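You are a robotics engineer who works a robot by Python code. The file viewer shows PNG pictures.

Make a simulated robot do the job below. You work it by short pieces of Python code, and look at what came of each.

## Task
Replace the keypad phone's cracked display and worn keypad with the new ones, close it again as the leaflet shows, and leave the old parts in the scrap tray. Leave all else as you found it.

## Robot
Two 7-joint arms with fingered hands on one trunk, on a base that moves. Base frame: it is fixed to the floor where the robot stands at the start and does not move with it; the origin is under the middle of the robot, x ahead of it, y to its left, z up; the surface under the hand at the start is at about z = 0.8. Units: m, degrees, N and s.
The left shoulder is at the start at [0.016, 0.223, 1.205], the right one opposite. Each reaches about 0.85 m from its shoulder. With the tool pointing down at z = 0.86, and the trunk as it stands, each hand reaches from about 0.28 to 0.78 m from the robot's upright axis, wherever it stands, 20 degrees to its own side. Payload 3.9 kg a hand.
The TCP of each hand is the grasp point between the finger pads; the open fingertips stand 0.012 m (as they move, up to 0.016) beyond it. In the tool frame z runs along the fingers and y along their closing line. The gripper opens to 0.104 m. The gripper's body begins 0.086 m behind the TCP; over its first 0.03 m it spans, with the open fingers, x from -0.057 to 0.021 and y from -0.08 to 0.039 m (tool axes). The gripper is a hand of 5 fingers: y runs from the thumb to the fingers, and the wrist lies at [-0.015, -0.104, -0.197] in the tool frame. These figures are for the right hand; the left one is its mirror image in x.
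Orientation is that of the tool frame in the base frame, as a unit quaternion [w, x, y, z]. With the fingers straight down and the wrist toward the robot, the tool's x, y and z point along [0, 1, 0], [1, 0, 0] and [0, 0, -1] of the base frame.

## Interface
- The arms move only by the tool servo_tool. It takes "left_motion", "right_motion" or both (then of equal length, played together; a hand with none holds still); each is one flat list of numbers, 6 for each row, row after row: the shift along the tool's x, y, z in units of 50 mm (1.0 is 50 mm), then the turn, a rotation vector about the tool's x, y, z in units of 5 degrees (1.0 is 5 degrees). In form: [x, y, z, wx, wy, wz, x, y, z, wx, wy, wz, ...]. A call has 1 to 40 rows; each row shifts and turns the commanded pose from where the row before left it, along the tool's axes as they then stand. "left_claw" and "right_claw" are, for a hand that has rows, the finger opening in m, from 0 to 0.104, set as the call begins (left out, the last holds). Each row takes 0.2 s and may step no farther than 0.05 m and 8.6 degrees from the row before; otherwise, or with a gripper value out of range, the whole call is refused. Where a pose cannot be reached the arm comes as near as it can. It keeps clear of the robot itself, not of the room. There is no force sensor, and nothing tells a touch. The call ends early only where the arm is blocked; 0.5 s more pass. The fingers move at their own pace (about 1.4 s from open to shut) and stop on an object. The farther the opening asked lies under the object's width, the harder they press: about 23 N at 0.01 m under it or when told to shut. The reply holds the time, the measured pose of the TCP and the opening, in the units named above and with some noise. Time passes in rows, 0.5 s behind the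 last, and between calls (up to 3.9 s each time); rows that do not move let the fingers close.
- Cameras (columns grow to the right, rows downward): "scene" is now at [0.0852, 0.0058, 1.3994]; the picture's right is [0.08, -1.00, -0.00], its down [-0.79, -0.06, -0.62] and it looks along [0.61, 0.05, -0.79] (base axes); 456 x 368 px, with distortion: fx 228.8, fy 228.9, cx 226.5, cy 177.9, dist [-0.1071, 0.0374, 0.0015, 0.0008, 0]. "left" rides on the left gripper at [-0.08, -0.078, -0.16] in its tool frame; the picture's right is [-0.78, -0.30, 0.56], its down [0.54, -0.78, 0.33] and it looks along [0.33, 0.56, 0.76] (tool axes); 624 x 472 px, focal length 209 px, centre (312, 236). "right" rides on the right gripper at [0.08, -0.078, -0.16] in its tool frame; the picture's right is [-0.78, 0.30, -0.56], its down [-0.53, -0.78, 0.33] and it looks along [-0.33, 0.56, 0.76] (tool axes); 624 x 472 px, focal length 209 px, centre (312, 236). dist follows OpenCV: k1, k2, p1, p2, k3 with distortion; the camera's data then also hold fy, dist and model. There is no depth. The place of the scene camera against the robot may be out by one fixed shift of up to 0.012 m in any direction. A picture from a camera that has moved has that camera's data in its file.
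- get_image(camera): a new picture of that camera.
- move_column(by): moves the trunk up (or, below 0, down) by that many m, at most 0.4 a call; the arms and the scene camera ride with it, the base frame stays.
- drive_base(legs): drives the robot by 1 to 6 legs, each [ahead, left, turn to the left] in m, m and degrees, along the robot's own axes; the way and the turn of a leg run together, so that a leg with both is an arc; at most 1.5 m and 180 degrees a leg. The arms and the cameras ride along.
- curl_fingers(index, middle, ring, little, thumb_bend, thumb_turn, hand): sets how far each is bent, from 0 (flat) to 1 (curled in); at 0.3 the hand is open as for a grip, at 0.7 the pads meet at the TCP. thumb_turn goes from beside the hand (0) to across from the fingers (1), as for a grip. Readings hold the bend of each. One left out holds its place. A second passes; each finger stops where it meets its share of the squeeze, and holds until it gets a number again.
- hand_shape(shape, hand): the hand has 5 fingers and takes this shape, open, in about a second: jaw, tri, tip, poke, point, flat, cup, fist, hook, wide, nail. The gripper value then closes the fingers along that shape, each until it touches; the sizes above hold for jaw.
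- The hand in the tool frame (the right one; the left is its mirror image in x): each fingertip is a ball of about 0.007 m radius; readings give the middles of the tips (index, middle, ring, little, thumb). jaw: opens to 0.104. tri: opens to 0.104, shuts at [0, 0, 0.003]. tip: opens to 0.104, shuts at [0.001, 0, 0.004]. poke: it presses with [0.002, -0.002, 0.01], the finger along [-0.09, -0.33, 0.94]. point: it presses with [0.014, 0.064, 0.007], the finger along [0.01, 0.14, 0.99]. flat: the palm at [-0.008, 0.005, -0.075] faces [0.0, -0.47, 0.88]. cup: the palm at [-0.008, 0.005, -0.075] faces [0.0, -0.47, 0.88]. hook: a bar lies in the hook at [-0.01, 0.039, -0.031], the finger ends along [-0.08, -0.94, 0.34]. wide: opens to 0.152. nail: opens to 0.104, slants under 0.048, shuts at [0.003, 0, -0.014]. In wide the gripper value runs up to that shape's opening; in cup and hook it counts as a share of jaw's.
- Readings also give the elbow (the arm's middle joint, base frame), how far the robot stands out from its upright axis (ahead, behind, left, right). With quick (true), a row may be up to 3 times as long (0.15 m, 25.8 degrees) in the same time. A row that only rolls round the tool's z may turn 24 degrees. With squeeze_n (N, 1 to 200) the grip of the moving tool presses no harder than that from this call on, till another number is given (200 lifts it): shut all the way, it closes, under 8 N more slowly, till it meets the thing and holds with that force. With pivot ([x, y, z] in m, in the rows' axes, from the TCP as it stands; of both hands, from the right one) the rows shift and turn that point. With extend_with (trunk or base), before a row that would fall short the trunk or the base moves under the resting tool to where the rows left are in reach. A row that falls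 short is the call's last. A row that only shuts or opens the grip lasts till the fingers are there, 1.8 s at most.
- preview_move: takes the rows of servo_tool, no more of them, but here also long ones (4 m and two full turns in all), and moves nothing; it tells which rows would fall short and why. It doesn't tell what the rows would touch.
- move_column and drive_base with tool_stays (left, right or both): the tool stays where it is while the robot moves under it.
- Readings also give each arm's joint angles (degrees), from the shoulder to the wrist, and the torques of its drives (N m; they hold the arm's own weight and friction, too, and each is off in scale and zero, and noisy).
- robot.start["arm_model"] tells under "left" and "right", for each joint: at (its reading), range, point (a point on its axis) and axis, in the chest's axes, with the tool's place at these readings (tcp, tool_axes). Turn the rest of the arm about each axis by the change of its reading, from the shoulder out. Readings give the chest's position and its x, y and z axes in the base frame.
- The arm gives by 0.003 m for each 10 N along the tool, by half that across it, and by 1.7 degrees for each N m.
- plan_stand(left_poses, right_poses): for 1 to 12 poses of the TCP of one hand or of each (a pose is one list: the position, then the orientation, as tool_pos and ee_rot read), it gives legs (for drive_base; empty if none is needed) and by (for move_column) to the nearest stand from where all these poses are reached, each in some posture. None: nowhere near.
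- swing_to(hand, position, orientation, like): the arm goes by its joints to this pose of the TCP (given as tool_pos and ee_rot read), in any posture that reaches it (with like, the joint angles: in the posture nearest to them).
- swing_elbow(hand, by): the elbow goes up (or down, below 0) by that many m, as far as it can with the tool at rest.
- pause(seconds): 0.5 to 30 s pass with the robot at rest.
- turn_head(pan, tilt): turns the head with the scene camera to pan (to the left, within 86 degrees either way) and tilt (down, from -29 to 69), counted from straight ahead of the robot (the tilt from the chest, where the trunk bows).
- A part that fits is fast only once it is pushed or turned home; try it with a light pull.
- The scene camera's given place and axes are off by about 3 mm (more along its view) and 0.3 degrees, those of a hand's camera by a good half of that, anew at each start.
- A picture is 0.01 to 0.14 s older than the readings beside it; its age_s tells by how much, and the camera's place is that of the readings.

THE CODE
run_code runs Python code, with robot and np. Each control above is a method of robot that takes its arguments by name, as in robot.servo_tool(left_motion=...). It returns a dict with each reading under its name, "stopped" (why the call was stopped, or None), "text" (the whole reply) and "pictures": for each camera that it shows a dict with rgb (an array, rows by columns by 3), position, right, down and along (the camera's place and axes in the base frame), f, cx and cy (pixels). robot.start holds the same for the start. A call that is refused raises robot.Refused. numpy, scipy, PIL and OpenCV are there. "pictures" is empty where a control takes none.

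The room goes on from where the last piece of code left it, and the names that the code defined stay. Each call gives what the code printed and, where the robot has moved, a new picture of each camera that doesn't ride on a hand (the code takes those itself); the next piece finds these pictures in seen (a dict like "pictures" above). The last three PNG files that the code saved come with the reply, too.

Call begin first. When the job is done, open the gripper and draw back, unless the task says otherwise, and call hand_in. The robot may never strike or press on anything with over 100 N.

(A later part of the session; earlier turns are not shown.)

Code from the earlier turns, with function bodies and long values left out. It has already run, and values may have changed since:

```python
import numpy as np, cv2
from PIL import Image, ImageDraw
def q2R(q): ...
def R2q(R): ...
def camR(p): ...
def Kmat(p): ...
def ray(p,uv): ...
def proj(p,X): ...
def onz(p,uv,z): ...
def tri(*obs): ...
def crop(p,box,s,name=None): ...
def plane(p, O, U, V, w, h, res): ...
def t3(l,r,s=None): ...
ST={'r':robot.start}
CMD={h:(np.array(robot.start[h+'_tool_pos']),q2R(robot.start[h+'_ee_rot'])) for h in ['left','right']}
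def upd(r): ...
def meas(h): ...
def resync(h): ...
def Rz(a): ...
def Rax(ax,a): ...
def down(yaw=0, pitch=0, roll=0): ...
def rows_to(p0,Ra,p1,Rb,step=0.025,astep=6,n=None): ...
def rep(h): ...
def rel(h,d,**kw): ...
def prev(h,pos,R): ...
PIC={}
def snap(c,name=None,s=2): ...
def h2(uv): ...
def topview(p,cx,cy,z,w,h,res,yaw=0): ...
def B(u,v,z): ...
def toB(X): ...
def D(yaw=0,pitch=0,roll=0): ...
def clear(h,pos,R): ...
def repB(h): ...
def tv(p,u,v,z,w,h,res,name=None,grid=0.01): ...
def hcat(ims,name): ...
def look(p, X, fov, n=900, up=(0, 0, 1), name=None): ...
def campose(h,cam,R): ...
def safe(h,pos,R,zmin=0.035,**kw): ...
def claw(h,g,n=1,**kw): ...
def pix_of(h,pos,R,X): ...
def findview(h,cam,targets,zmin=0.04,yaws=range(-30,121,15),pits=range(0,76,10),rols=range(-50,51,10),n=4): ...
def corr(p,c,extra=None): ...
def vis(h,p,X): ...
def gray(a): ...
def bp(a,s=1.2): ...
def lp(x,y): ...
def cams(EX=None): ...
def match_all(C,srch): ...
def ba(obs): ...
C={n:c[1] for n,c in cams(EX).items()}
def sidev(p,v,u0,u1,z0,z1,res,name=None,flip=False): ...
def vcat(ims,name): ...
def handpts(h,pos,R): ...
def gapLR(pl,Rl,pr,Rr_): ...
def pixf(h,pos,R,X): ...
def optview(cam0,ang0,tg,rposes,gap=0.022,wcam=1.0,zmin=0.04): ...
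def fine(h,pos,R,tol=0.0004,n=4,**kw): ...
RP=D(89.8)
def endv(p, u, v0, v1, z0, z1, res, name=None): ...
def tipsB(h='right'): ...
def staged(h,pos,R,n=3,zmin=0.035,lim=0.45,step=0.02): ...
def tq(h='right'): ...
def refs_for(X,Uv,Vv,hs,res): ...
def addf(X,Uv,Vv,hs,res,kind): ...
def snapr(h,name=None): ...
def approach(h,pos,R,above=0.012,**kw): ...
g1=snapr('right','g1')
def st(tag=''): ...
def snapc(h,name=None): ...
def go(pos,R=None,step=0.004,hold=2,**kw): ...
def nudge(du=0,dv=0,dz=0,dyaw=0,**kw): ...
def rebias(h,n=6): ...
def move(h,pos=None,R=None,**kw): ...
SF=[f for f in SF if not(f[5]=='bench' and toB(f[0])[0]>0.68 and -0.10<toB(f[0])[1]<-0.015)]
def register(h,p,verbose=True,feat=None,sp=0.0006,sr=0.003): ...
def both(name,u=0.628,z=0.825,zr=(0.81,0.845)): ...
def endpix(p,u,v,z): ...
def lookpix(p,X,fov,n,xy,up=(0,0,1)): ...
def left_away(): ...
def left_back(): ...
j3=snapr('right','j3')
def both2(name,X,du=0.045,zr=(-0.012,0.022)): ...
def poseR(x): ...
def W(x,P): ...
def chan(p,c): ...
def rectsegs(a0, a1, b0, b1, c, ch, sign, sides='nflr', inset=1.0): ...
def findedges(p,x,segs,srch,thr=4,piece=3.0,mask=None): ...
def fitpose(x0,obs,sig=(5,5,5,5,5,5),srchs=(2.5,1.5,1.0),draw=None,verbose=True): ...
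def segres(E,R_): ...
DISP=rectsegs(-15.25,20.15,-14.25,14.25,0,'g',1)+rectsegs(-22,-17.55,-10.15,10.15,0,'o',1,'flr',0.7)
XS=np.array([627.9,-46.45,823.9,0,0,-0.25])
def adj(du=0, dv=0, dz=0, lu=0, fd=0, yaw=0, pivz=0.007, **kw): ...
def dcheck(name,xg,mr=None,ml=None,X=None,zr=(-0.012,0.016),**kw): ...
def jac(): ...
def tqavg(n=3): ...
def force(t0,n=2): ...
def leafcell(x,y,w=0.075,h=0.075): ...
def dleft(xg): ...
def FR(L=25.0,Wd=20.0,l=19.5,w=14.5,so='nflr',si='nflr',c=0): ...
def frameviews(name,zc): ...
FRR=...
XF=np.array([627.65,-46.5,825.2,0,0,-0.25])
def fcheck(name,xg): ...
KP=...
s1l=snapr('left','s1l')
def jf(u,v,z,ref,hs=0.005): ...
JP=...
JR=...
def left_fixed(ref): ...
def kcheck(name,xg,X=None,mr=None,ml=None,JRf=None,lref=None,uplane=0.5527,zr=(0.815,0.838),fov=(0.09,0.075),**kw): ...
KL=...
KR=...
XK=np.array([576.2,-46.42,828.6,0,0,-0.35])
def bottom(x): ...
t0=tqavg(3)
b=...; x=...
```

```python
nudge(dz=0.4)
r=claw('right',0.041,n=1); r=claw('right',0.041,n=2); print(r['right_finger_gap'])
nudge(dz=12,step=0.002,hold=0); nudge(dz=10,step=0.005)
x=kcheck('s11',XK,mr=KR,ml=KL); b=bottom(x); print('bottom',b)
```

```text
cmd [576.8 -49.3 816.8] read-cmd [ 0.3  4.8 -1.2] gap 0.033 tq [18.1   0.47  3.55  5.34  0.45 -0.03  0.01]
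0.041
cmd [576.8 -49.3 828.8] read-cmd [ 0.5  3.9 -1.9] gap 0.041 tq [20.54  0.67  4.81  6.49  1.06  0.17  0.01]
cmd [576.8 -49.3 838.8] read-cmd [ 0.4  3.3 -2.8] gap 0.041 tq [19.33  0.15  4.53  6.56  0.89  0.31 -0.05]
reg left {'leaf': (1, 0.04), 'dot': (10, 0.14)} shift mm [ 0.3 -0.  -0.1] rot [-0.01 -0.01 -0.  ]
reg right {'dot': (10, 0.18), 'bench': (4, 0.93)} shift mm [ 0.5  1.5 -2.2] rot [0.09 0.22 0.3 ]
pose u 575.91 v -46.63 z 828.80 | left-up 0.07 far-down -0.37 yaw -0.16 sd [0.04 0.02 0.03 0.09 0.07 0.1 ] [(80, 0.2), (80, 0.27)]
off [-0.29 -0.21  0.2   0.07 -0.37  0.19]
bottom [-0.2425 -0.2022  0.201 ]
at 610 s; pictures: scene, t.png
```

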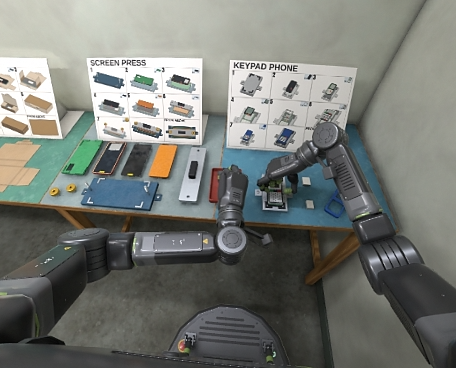

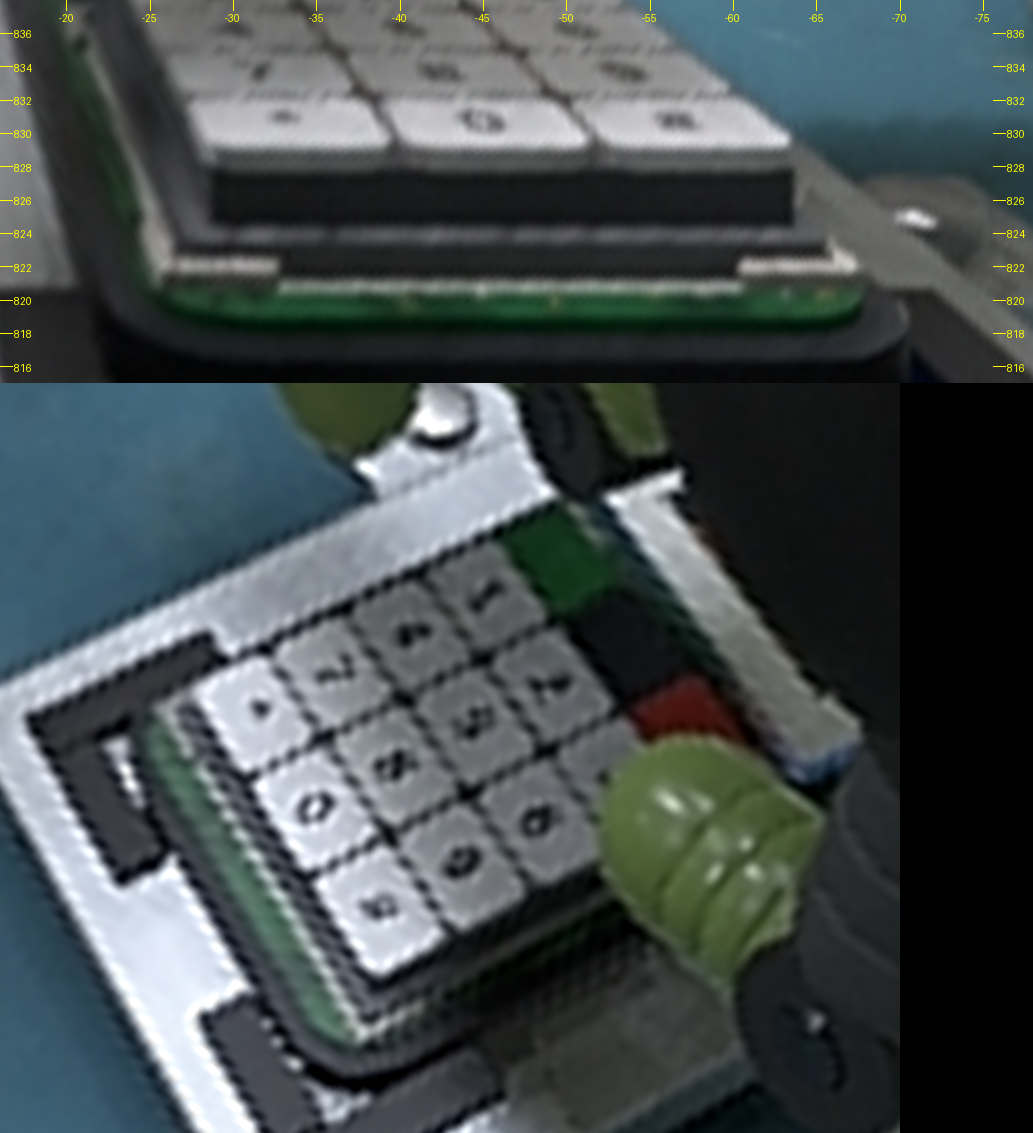

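```python
go(B(0.5758,-0.049,0.868),RP,step=0.008,astep=2)
upd(robot.hand_shape(shape='tip',hand='right')); r=claw('right',0.009,n=4,squeeze_n=15); print(r['right_finger_gap'])
go(B(0.5758,-0.049,0.846),RP,step=0.006)
t0=tqavg(4)
for i in range(9):
    move('right',CMD['right'][0]+[0,0,-0.002 if i<1 else -0.001],quiet=True,hold=2); F=force(t0); print(round(CMD['right'][0][2]*1000,1),F)
    if F[2]>6: break
pl=left_fixed(s1l); a=endv(pl,0.576,-0.01,-0.085,0.81,0.845,0.00007)
nudge(dz=7,step=0.0015,hold=0); nudge(dz=20,step=0.007)
x=kcheck('s12',XK,mr=KR,ml=KL); print('bottom',bottom(x))
staged('right',B(0.68,-0.125,0.865),D(0,10),3); move('right',hold=2,quiet=True)
JT=[jf(*p_,j3) for p_ in [(0.6655,-0.0175,0.8163),(0.6655,-0.076,0.8163),(0.663,-0.0385,0.8163),(0.663,-0.0555,0.8163),(0.6425,-0.018,0.8163),(0.6425,-0.076,0.8163),(0.5605,-0.0755,0.8163),(0.602,0.001,0.807),(0.602,-0.094,0.807)]]
u1=register('right',snapc('right'),feat=SF+JT+[jf(*p_,g1) for p_ in JP]); PIC['u1']=u1
fitpose(XK,[(u1,KR)],sig=(5,5,0.01,0.01,0.01,5)); fitpose(XF,[(u1,FRR)],sig=(5,5,0.01,0.01,0.01,5)); fitpose(XS,[(u1,DISP[:4])],sig=(5,5,0.01,0.01,0.01,5))
hcat([tv(u1,0.603,-0.0467,0.825,0.07,0.13,0.000125,grid=0.005),a],'t.png')
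```

```text
cmd [575.8 -49.  868. ] read-cmd [ 0.4  3.9 -2.4] gap 0.041 tq [19.55  0.57  5.04  5.78  0.92  0.44 -0.01]
0.0084
cmd [575.8 -49.  846. ] read-cmd [ 0.1  3.2 -2.1] gap 0.0084 tq [18.92  0.62  4.85  6.62  0.85  0.52  0.02]
844.0 [ 0.1 -0.2  1.1]
843.0 [-0.2 -1.   3.8]
842.0 [-1.7 -0.8  6.2]
reg left {'leaf': (1, 0.14), 'dot': (10, 0.16)} shift mm [-0.2 -0.   0.1] rot [-0.   -0.   -0.01]
cmd [575.8 -49.  849. ] read-cmd [ 0.5  4.8 -3.4] gap 0.0099 tq [18.9   0.44  5.    6.11  0.86  0.52 -0.02]
cmd [575.8 -49.  869. ] read-cmd [ 0.1  3.6 -3.2] gap 0.01 tq [18.8   0.51  5.16  5.69  0.82  0.6  -0.12]
reg left {'leaf': (3, 0.02), 'dot': (10, 0.15)} shift mm [ 0.2  0.  -0. ] rot [0.01 0.01 0.  ]
reg right {'dot': (11, 0.23), 'bench': (5, 0.56)} shift mm [ 0.5  1.5 -2.4] rot [0.31 0.12 0.43]
pose u 576.11 v -46.60 z 828.70 | left-up 0.04 far-down -0.12 yaw -0.20 sd [0.05 0.03 0.03 0.1  0.06 0.13] [(76, 0.28), (80, 0.23)]
off [-0.09 -0.18  0.1   0.04 -0.12  0.15]
bottom [-0.0793 -0.1788  0.099 ]
right t 628.5 pos [ 0.6526 -0.2264  0.8634] err mm [ 0.5  3.4 -1.6] rot err [-0.  -0.1 -0. ] gap 0.01 stopped None
right B [ 0.68   -0.1215  0.8634] elbow [ 0.2747 -0.2202  0.9222] j [27.8, 12.2, -16.5, 94.1, 5.5, -71.1, 17.9] out [0.62, 0.356, 0.363, 0.352]
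reg right {'leaf': (9, 0.25), 'dot': (13, 0.13), 'bench': (3, 0.44)} shift mm [ 0.2  3.3 -3.4] rot [-0.18  0.14  0.28]
pose u 576.00 v -46.74 z 828.60 | left-up -0.00 far-down 0.00 yaw -0.30 sd [0.02 0.02 0.01 0.01 0.01 0.06] [(83, 0.2)]
pose u 627.76 v -46.65 z 825.20 | left-up -0.00 far-down 0.00 yaw -1.35 sd [0.02 0.02 0.01 0.01 0.01 0.08] [(57, 0.09)]
pose u 628.44 v -47.37 z 823.90 | left-up -0.00 far-down -0.00 yaw -1.55 sd [0.04 0.04 0.01 0.01 0.01 0.22] [(27, 0.15)]
at 629 s; pictures: scene, t.png
```

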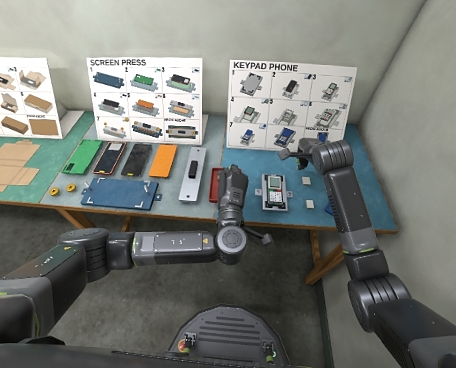

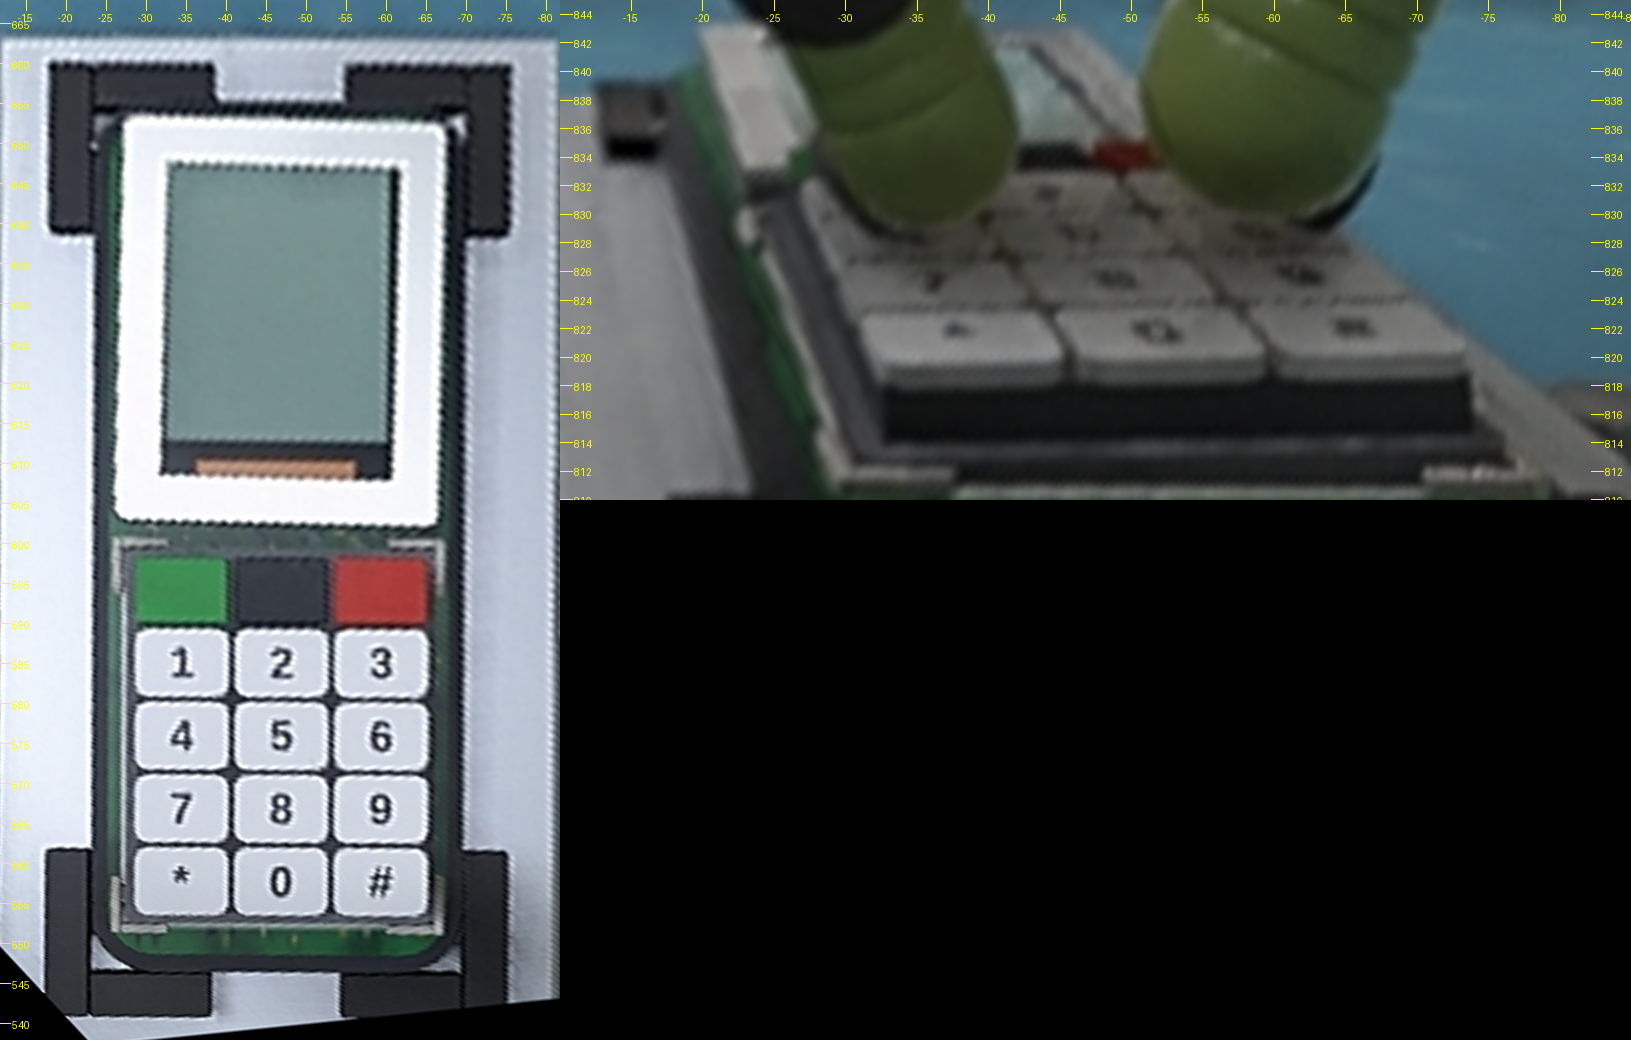

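```python
import inspect
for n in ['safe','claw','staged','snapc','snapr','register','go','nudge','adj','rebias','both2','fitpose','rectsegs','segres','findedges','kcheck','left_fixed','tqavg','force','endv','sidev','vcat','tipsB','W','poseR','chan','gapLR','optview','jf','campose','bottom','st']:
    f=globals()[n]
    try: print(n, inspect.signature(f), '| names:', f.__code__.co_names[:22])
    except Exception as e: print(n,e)
print('KR',KR[:2],len(KR)); print('XK',XK,'XF',XF,'XS',XS)
print('JR',len(JR),'SF',len(SF),'JT',len(JT),'JP',len(JP))
print(ST['r']['text'])
print('CMD',toB(CMD['right'][0]),toB(CMD['left'][0]))
print(PIC.keys()); print(C.keys())
```

```text
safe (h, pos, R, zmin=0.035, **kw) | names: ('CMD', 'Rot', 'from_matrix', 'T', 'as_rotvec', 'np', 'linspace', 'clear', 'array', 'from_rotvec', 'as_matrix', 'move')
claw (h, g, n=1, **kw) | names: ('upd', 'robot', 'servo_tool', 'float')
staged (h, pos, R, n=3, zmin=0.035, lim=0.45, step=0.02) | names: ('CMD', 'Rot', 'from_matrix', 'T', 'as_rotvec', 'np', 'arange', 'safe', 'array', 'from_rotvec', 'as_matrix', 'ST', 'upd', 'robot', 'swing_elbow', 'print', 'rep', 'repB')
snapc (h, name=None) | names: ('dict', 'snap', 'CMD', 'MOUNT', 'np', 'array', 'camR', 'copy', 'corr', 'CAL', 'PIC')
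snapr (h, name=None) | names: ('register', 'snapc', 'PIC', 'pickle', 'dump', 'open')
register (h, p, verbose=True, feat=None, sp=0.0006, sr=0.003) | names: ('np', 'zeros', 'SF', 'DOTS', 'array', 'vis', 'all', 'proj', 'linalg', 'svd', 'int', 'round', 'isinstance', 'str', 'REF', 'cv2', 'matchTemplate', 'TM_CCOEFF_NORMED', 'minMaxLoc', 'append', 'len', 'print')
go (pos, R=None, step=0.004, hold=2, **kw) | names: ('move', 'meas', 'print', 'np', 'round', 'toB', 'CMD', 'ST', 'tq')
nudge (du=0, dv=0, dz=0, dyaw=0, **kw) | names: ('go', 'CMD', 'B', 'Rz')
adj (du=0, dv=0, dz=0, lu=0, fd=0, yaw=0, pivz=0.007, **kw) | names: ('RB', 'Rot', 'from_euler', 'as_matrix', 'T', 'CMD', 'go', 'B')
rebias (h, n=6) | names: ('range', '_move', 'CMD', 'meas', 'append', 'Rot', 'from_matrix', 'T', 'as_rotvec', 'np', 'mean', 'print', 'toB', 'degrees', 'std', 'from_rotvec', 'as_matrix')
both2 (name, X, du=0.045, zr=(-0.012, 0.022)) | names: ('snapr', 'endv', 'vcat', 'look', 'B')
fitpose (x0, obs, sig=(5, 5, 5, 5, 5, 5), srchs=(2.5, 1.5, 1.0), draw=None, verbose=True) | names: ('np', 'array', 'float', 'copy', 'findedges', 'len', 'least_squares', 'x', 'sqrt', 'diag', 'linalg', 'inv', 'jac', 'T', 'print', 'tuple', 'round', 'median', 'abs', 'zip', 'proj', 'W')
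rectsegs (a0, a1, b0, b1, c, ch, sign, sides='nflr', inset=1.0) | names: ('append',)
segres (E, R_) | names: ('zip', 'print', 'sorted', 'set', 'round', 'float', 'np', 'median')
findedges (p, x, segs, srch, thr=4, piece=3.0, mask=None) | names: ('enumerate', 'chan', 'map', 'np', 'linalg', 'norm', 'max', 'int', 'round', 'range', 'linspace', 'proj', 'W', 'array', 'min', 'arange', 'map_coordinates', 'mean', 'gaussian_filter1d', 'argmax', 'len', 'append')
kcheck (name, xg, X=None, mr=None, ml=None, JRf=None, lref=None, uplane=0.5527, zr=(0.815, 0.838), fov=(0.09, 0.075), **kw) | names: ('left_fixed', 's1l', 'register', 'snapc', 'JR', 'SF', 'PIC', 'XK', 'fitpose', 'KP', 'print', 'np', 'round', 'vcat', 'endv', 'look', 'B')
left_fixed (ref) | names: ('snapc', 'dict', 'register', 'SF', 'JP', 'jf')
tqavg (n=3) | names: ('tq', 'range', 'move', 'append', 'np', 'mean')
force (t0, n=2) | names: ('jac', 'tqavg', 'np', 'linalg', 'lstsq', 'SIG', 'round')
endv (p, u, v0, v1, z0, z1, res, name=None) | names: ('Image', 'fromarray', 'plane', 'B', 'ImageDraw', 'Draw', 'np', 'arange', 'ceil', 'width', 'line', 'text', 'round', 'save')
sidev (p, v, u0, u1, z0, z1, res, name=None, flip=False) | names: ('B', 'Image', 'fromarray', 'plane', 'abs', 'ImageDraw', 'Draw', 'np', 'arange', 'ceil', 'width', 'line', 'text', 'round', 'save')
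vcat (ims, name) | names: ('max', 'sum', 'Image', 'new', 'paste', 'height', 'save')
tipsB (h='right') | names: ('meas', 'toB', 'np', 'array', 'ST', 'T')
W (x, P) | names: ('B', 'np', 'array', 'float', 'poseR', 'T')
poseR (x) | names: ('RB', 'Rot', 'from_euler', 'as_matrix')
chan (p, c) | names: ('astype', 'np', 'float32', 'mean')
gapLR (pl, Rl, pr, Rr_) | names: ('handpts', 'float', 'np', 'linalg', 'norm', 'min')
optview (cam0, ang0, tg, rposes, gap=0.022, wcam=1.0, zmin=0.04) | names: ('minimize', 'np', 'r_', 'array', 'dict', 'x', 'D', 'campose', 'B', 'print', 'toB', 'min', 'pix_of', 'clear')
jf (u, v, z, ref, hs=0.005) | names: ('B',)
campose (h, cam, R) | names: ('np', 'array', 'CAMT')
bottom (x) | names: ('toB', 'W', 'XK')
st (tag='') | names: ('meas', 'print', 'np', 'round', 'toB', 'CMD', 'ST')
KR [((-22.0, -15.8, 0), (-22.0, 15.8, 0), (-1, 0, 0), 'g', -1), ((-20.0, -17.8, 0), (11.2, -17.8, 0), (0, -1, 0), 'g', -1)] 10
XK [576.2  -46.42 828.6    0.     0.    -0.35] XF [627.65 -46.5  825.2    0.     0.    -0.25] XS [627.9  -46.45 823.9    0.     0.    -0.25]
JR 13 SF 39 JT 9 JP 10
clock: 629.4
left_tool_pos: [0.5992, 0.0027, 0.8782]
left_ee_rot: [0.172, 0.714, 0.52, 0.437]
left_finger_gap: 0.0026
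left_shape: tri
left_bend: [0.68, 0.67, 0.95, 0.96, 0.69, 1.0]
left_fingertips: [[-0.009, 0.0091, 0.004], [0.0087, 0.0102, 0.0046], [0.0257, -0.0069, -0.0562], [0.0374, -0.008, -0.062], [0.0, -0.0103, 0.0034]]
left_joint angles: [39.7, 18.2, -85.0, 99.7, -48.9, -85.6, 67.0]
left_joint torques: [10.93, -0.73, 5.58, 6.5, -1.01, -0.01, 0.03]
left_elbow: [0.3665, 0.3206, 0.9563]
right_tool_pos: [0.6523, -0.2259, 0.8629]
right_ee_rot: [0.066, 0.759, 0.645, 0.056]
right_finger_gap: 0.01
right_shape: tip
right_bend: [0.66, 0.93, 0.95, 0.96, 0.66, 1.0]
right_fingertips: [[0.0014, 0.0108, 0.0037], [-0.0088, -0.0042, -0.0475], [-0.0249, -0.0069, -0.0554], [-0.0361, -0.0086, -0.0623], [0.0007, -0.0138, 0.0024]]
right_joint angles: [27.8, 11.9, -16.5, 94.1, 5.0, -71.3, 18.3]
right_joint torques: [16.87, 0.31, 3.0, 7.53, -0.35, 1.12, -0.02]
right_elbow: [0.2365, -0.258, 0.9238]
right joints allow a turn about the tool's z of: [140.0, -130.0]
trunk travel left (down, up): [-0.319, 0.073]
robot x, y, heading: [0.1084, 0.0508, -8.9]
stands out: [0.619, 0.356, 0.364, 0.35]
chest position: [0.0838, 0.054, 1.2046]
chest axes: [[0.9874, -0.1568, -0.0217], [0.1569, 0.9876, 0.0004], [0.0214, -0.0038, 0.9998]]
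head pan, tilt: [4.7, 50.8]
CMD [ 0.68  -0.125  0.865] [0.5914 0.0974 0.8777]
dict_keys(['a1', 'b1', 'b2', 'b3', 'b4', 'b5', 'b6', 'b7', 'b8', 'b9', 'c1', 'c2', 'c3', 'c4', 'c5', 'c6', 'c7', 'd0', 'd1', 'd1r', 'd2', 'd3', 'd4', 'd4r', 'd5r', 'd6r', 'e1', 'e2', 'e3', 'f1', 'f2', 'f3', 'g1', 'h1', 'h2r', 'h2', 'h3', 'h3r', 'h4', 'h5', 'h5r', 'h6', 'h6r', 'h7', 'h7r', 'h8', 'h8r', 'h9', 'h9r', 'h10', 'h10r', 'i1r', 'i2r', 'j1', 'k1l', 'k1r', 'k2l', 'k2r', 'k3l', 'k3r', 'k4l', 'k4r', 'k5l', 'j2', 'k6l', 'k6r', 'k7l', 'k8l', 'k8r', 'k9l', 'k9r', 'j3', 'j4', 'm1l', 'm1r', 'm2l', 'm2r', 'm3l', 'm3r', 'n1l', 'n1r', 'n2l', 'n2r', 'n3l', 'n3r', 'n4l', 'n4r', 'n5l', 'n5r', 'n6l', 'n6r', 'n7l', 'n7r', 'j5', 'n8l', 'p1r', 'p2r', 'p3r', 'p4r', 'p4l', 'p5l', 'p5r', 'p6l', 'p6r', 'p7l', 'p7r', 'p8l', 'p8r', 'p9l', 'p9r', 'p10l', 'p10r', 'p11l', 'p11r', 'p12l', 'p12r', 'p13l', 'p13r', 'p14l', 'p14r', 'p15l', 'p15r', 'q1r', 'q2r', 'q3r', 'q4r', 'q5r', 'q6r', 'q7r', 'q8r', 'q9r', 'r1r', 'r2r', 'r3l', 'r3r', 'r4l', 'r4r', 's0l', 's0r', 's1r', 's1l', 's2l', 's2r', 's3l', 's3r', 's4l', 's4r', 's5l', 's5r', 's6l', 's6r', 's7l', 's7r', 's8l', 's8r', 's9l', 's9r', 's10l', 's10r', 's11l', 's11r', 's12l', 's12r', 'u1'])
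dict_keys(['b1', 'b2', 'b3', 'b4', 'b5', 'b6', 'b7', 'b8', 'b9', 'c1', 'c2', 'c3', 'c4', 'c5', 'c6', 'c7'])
at 629 s; pictures: none, as the robot has not moved
```

```python
CMD['right']=(CMD['right'][0]+B(0.0003,0.0033,-0.0025),CMD['right'][1])
FT=SF+JT+[jf(*p,PIC['g1']) for p in JP]
p=register('right',snapc('right'),feat=FT); PIC['v1']=p
crop(p,(0,0,624,472),2,'a.png')
tv(p,0.585,-0.245,0.8087,0.16,0.16,0.0002,'b.png')
crop(seen['scene'],(0,0,456,368),2,'c.png') if 'scene' in seen else None
print(toB(p['position']))
```

```text
reg right {'leaf': (9, 0.28), 'dot': (13, 0.12), 'bench': (3, 0.19)} shift mm [-0.2  0.4 -1. ] rot [-0.2   0.22  0.25]
[ 0.5729 -0.0423  1.0048]
at 629 s; pictures: a.png, b.png, c.png
```

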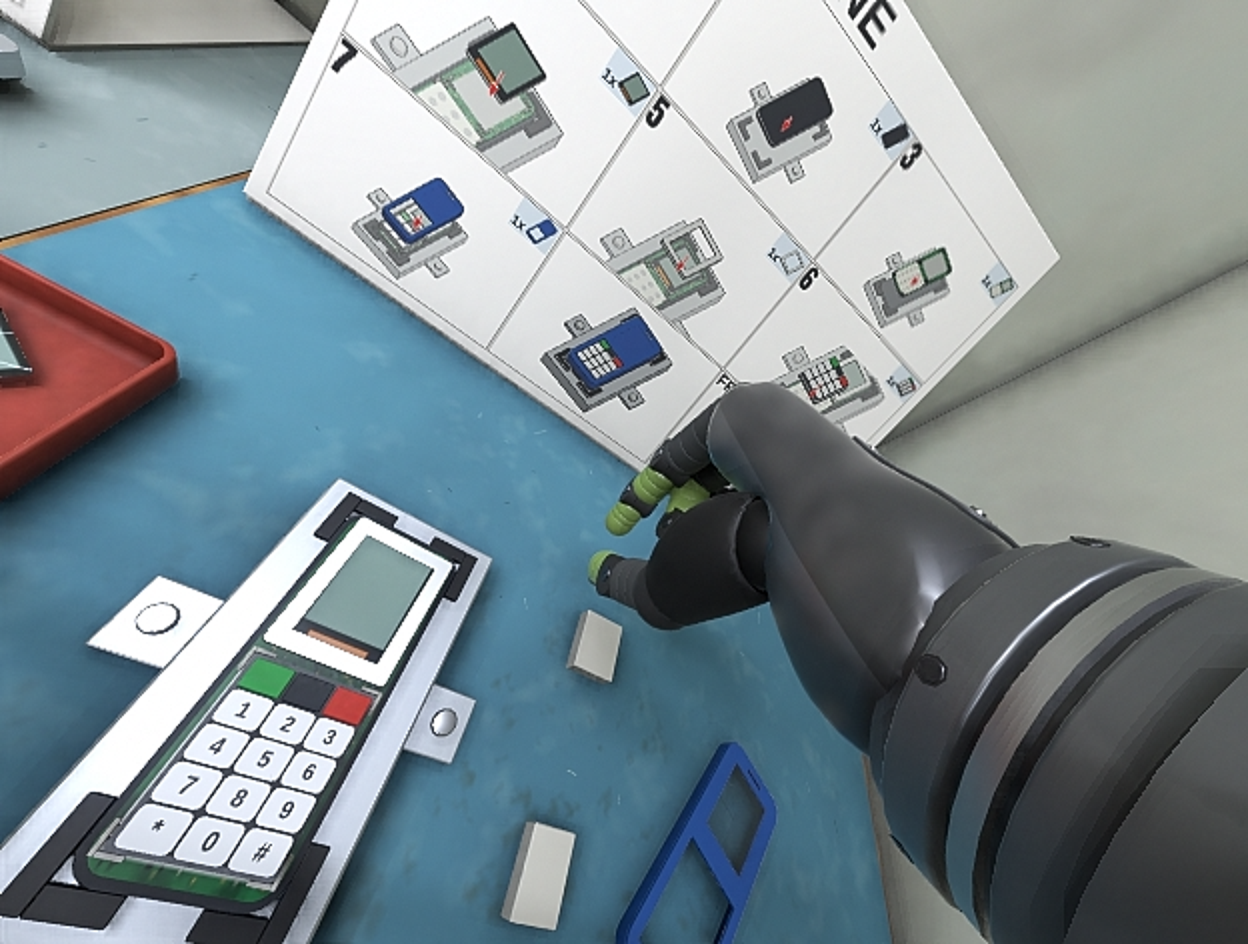

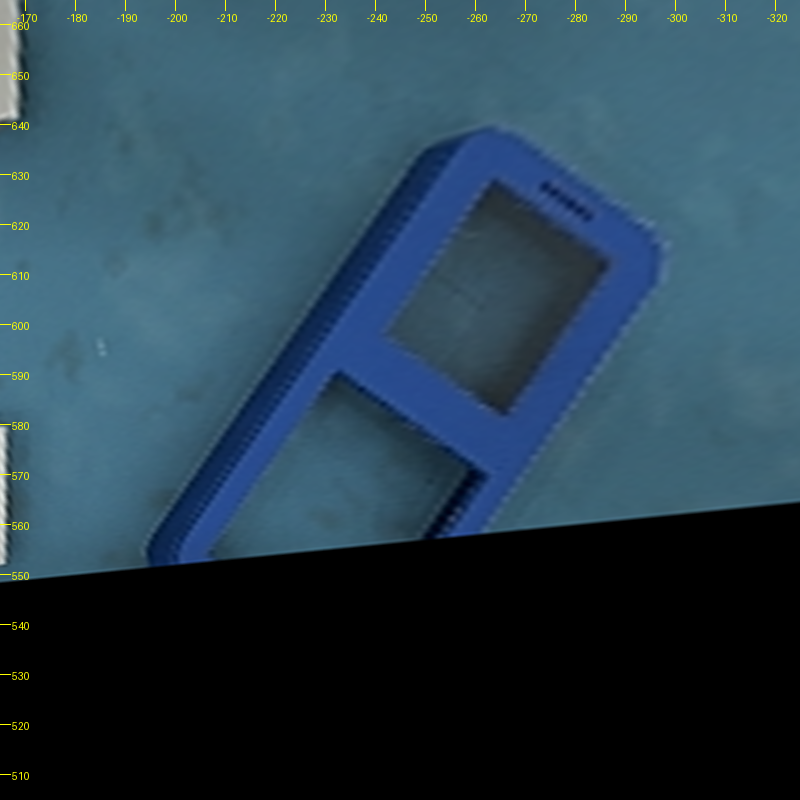

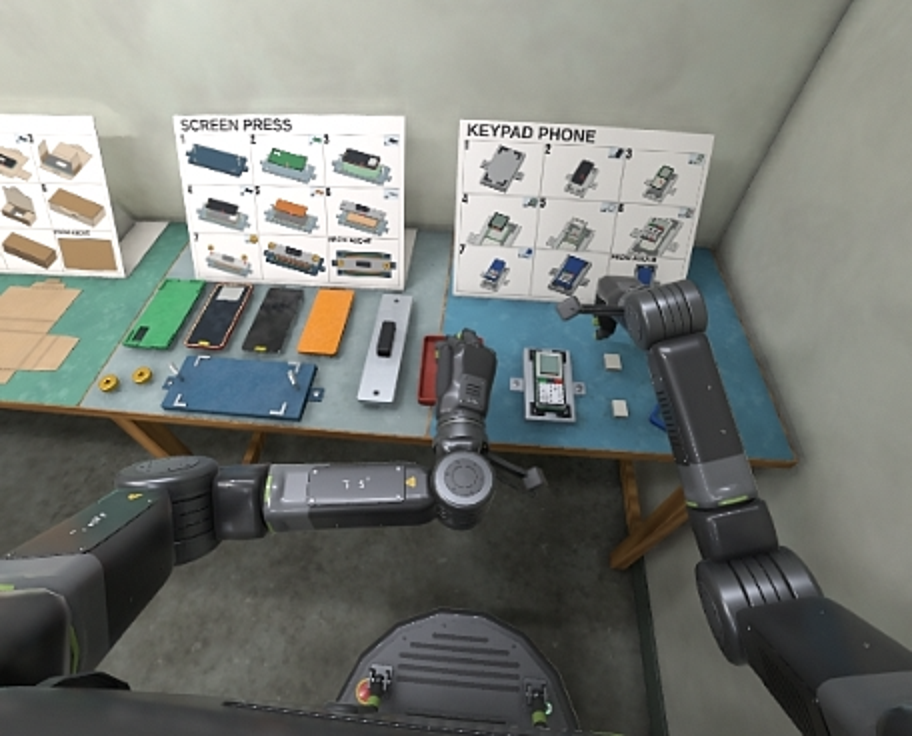

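```python
rel('right',B(0,0,0.02),quiet=True)
upd(robot.hand_shape(shape='tri',hand='right'))
claw('right',0.058,3)
print(prev('right',B(0.585,-0.247,0.875),D(55)))
staged('right',B(0.585,-0.247,0.875),D(55),n=4)
p=snapr('right','v2')
crop(p,(0,0,624,472),2,'a.png')
tv(p,0.585,-0.245,0.8087,0.16,0.16,0.0002,'b.png')
print(ST['r']['right_fingertips'],ST['r']['right_finger_gap'])
```

```text
every row is in reach
right fingertips at the last pose, as now bent (base frame): [[0.558, -0.303, 0.872], [0.57, -0.315, 0.872], [0.552, -0.357, 0.932], [0.559, -0.365, 0.938], [0.513, -0.361, 0.873]]
elbow 0.478 -> 0.423
elbow 0.461 -> 0.46
right t 639.6 pos [ 0.5384 -0.3352  0.8755] err mm [-0.8  0.3  0.5] rot err [-0.2 -0.2 -0.3] gap 0.0579 stopped None
right B [ 0.5842 -0.2468  0.8755] elbow [ 0.27   -0.2751  0.9405] j [28.4, 20.4, 11.3, 89.0, 48.6, -101.1, -55.1] out [0.551, 0.356, 0.363, 0.46]
reg right {'leaf': (12, 0.19), 'bench': (4, 0.18)} shift mm [-0.3 -0.5 -0.3] rot [-0.14  0.08  0.02]
[[0.0081, 0.0361, 0.0043], [-0.009, 0.0356, 0.004], [-0.0252, -0.0072, -0.0544], [-0.0361, -0.0086, -0.0623], [-0.0001, -0.0363, 0.0028]] 0.0579
at 640 s; pictures: scene, a.png, b.png
```

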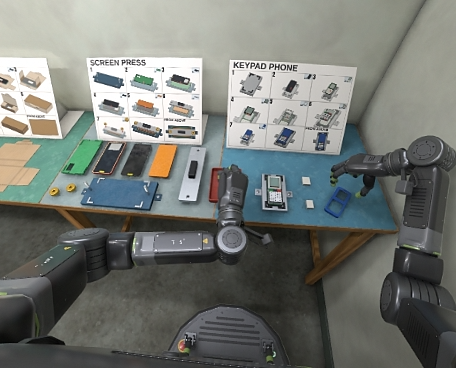

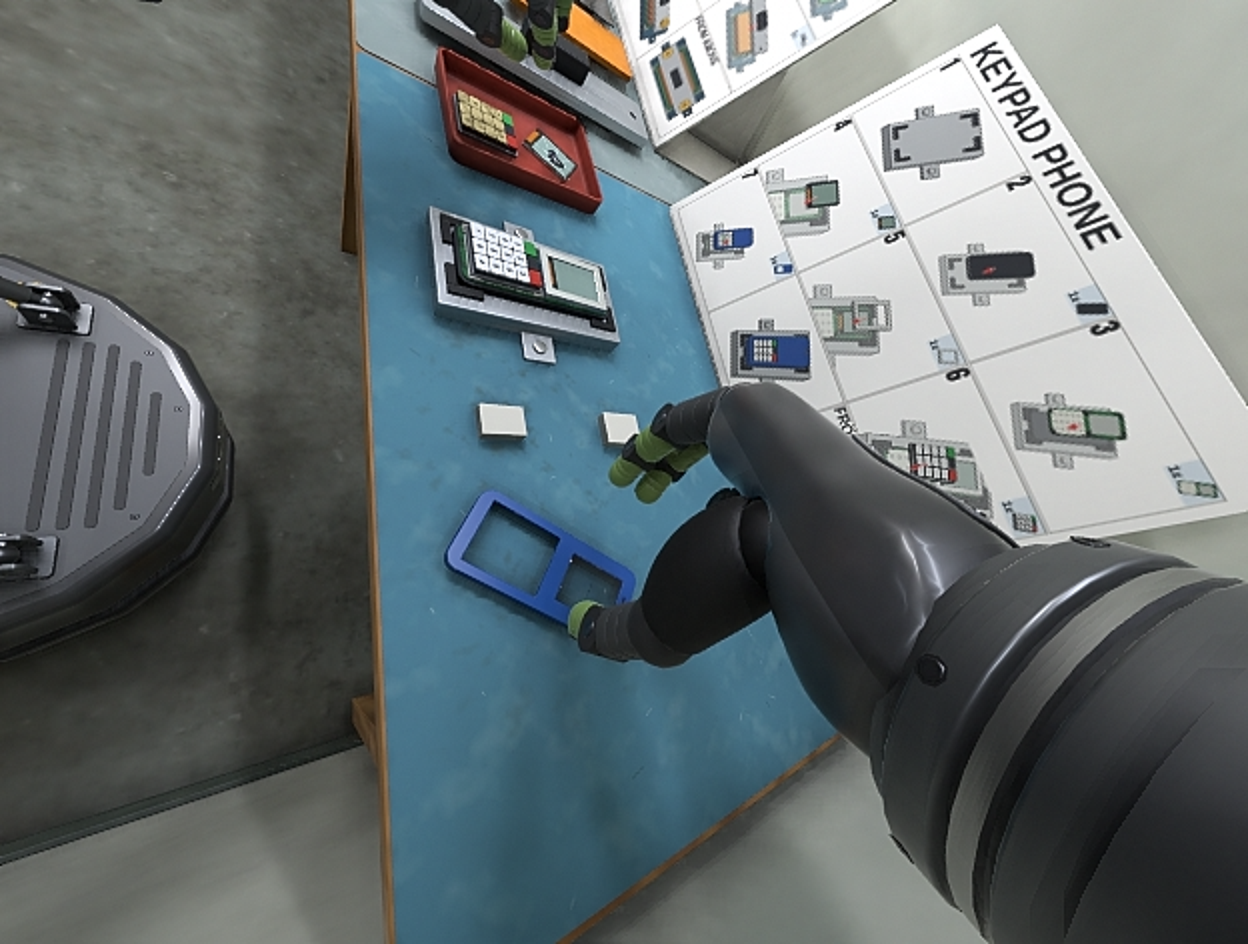

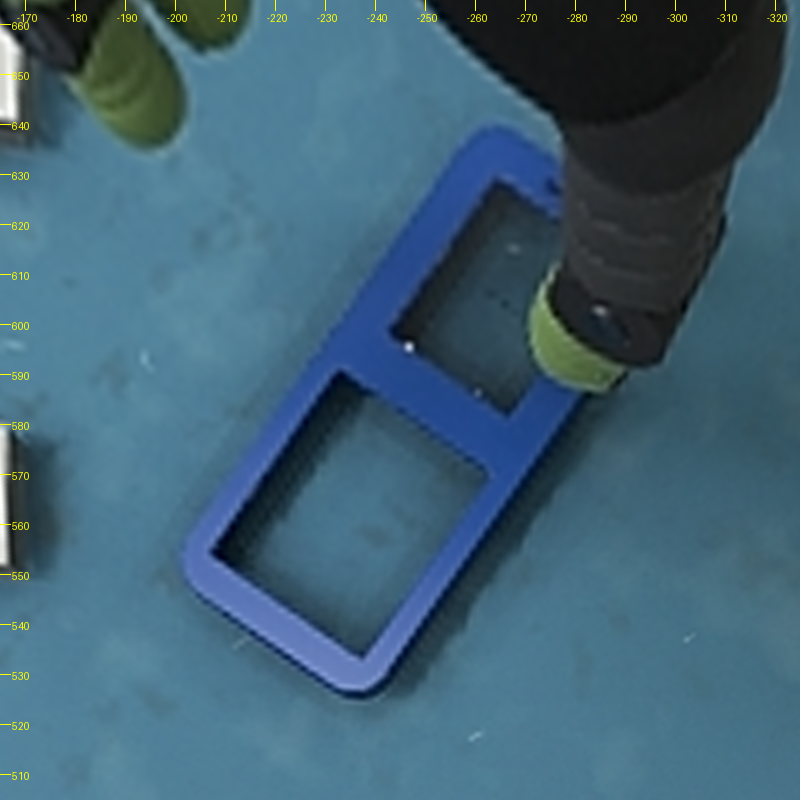

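```python
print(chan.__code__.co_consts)
tt={'rgb':np.array([[[1,10,100]]],np.uint8)}
for c_ in 'gobGR':
    print(c_,chan(tt,c_))
print(rectsegs(-1,1,-2,2,0,'g',-1,inset=0.1))
print(KP if len(str(KP))<400 else type(KP))
for s_ in KR: print(s_)
print('KL'); 
for s_ in KL: print(s_)
print(JR[0] if len(str(JR[0]))<300 else [toB(j[0]) for j in JR])
```

```text
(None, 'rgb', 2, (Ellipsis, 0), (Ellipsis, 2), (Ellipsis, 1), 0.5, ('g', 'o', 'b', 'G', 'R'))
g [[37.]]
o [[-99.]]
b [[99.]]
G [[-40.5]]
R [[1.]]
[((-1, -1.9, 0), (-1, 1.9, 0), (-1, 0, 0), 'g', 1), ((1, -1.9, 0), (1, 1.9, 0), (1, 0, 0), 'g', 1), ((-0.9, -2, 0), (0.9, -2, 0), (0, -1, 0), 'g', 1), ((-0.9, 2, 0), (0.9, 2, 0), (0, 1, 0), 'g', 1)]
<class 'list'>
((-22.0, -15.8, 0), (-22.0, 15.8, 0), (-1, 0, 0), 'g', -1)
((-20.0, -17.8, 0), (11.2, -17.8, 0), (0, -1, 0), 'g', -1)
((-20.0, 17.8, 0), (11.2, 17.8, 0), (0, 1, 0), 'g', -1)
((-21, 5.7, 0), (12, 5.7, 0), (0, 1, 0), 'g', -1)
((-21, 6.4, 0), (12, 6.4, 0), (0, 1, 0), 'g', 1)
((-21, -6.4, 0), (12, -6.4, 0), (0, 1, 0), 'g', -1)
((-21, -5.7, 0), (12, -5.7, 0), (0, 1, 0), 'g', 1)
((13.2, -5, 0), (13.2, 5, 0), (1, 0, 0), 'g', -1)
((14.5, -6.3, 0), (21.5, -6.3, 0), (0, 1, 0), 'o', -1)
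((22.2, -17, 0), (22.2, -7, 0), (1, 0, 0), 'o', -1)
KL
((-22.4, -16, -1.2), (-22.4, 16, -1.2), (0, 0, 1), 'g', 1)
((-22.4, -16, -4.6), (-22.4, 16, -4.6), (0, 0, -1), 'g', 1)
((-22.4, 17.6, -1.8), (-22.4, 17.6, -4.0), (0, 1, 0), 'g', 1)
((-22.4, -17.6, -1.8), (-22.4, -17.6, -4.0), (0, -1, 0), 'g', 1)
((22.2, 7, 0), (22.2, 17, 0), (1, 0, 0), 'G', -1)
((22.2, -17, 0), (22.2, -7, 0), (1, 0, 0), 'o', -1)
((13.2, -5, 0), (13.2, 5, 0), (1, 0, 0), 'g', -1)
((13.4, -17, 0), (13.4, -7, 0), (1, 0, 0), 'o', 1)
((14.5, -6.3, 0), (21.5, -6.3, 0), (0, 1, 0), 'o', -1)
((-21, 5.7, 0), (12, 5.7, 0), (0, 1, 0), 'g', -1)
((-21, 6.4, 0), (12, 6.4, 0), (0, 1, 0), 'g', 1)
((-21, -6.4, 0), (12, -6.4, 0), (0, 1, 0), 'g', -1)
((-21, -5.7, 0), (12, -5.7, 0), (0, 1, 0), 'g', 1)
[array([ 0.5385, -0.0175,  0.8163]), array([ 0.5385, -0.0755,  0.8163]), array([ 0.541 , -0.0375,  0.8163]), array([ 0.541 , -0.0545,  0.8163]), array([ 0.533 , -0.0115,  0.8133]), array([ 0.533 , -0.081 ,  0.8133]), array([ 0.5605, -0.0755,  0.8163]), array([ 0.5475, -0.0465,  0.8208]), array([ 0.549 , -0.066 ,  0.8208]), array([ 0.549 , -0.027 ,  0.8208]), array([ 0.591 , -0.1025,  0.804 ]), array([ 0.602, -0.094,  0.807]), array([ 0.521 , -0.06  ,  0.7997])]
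at 640 s; pictures: none, as the robot has not moved
```

```python
_chan0=chan
def chan(p,c):
    if c=='C':
        a=p['rgb'].astype(np.float32); return a[...,2]-a[...,1]
    return _chan0(p,c)
KO=(-48.4,-2.8,-18.6,18.6); DW=(7.5,46.0,-15.0,15.0)
CVT=rectsegs(*KO,0,'C',1,inset=1.5)+rectsegs(*DW,0,'C',1,inset=1.5)
x0=np.array([583.1,-249.6,808.7,0,0,-34.8])
segA=CVT+rectsegs(-56,56,-24,24,0,'C',-1,sides='fl',inset=9)
segB=rectsegs(*KO,0,'C',1,sides='n',inset=1.5)
out=fitpose(x0,[(PIC['v2'],segA),(PIC['v1'],rectsegs(*DW,0,'C',1,inset=1.5)+rectsegs(-56,56,-24,24,0,'C',-1,sides='fr',inset=9))],sig=(5,5,0.3,0.3,0.3,5))
print(type(out),len(out))
XC0=out[0] if isinstance(out,tuple) else out
def drawm(im,p,x,segs,O,res,col=(255,0,0)):
    pass
def overlay(p,x,X,fov,n=900,up=None,rects=((KO,0),(DW,0),((-56,56,-24,24),0),((-56,56,-24,24),-9)),cols=((255,255,0),(255,255,0),(255,0,0),(255,0,255)),extra=()):
    up=B(1,0,0) if up is None else up
    im=look(p,X,fov,n,up=up); d=ImageDraw.Draw(im)
    o=np.array(p['position']); a=np.array(X)-o; dist=np.linalg.norm(a); a/=dist
    r_=np.cross(a,up); r_/=np.linalg.norm(r_); d_=np.cross(a,r_)
    w,h=(fov,fov*0.75) if np.isscalar(fov) else fov
    def px(P):
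        q=P-o; q=q/(q@a)*dist; return ((q@r_+w/2)/w*n,(q@d_+h/2)/w*n)
    for xx,rs,cs in [(x,rects,cols)]+list(extra):
        for ((a0,a1,b0,b1),c),col in zip(rs,cs):
            P=[px(W(xx,np.array(q))) for q in [(a0,b0,c),(a1,b0,c),(a1,b1,c),(a0,b1,c),(a0,b0,c)]]
            d.line(P,fill=col,width=1)
    return im
print(XC0)
overlay(PIC['v2'],XC0,B(0.583,-0.249,0.8087),(0.13,0.13)).save('a.png')
XCS=np.array([602.0,-46.6,828.3,0,0,-0.25])
hcat([overlay(C[k],XCS,B(0.602,-0.0466,0.828),(0.075,0.135),n=520) for k in ['b1','c5','c6']],'b.png')
```

```text
pose u 583.10 v -249.60 z 808.70 | left-up 0.00 far-down 0.00 yaw -34.80 sd [5.  5.  0.3 0.3 0.3 5. ] []
<class 'tuple'> 3
[ 583.1 -249.6  808.7    0.     0.   -34.8]
at 640 s; pictures: a.png, b.png
```

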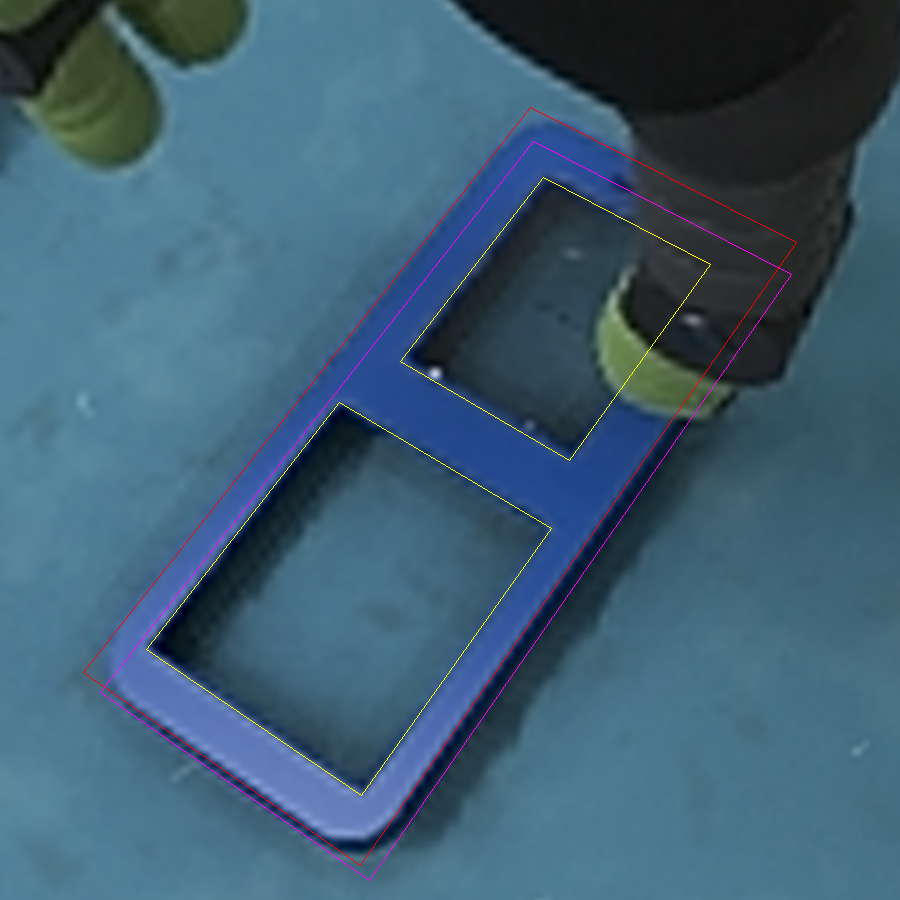

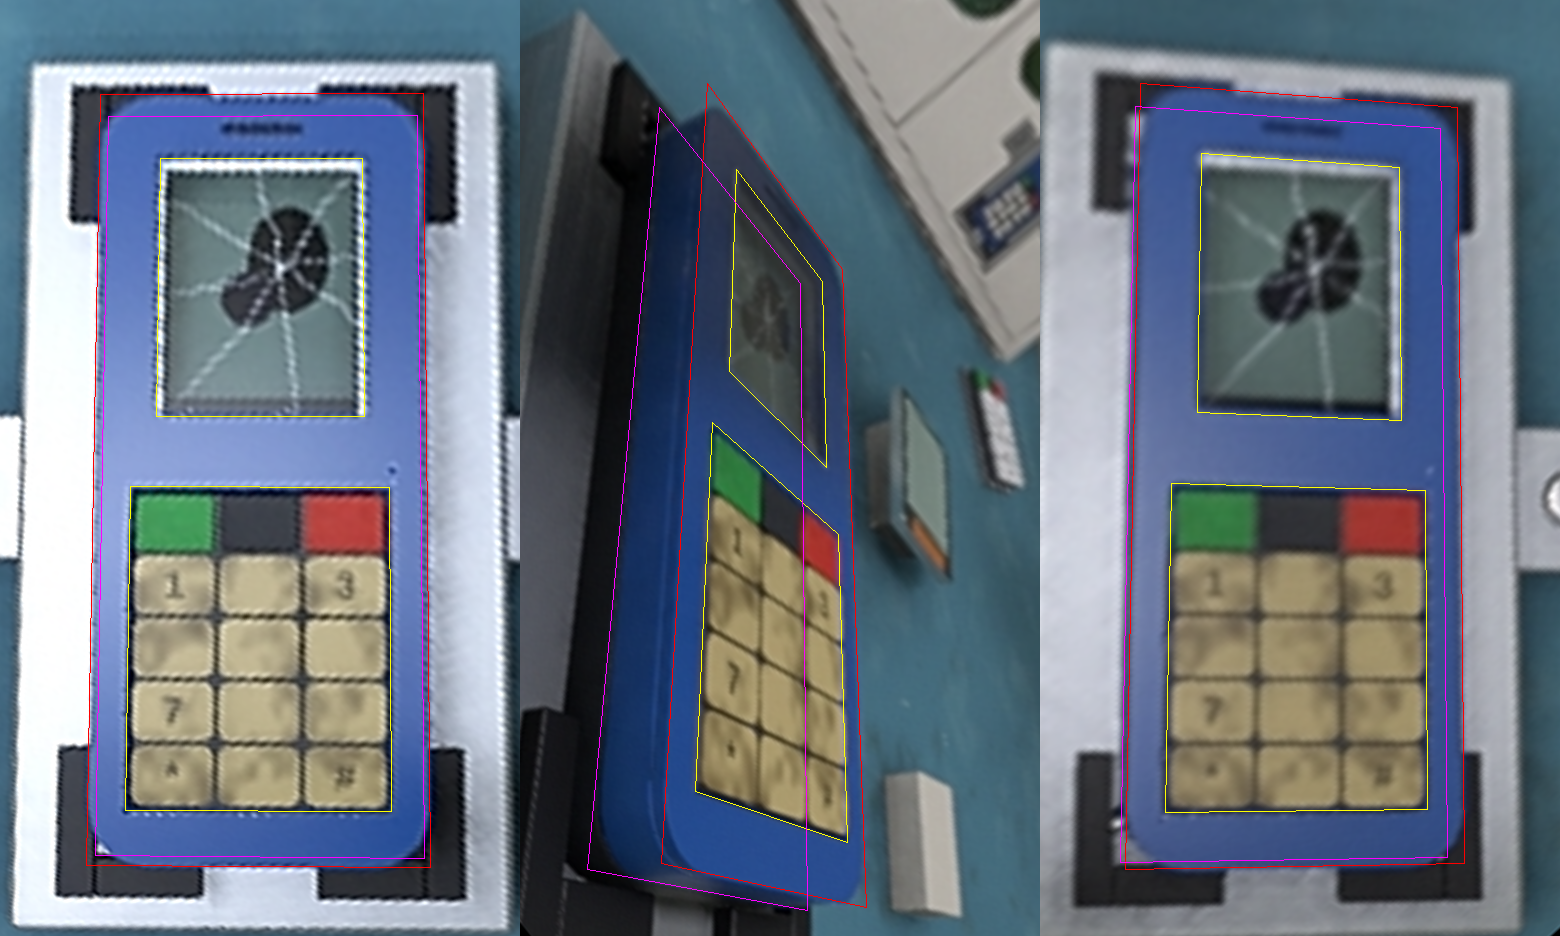

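```python
import dis
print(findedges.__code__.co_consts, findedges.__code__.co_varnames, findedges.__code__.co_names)
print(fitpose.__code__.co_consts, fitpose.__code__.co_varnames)
E=findedges(PIC['v2'],XC0,segA,2.5); print(len(E),E[:2])
print(findedges.__globals__ is globals(), findedges.__globals__['chan'] is chan)
print(segA[0])
```

```text
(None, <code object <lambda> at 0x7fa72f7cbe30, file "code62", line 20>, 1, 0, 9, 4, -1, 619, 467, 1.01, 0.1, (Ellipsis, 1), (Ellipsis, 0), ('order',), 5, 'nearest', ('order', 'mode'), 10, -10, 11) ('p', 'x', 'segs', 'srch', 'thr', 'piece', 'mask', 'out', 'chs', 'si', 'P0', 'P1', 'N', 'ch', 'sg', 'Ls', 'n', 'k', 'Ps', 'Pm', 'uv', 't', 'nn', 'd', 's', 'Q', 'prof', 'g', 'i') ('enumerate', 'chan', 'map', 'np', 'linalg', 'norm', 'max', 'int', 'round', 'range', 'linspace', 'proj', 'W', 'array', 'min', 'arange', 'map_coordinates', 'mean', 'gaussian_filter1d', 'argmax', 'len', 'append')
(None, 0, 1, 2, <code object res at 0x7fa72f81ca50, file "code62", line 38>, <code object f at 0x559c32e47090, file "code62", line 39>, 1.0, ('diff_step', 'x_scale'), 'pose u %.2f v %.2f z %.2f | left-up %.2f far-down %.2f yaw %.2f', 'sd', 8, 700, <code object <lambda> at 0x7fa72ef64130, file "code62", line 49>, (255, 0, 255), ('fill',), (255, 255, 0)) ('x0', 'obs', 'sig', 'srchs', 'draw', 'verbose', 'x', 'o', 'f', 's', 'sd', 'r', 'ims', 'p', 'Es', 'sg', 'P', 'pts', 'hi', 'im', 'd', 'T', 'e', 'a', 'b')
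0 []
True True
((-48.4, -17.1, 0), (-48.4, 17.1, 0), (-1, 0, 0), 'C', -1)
at 640 s; pictures: none, as the robot has not moved
```

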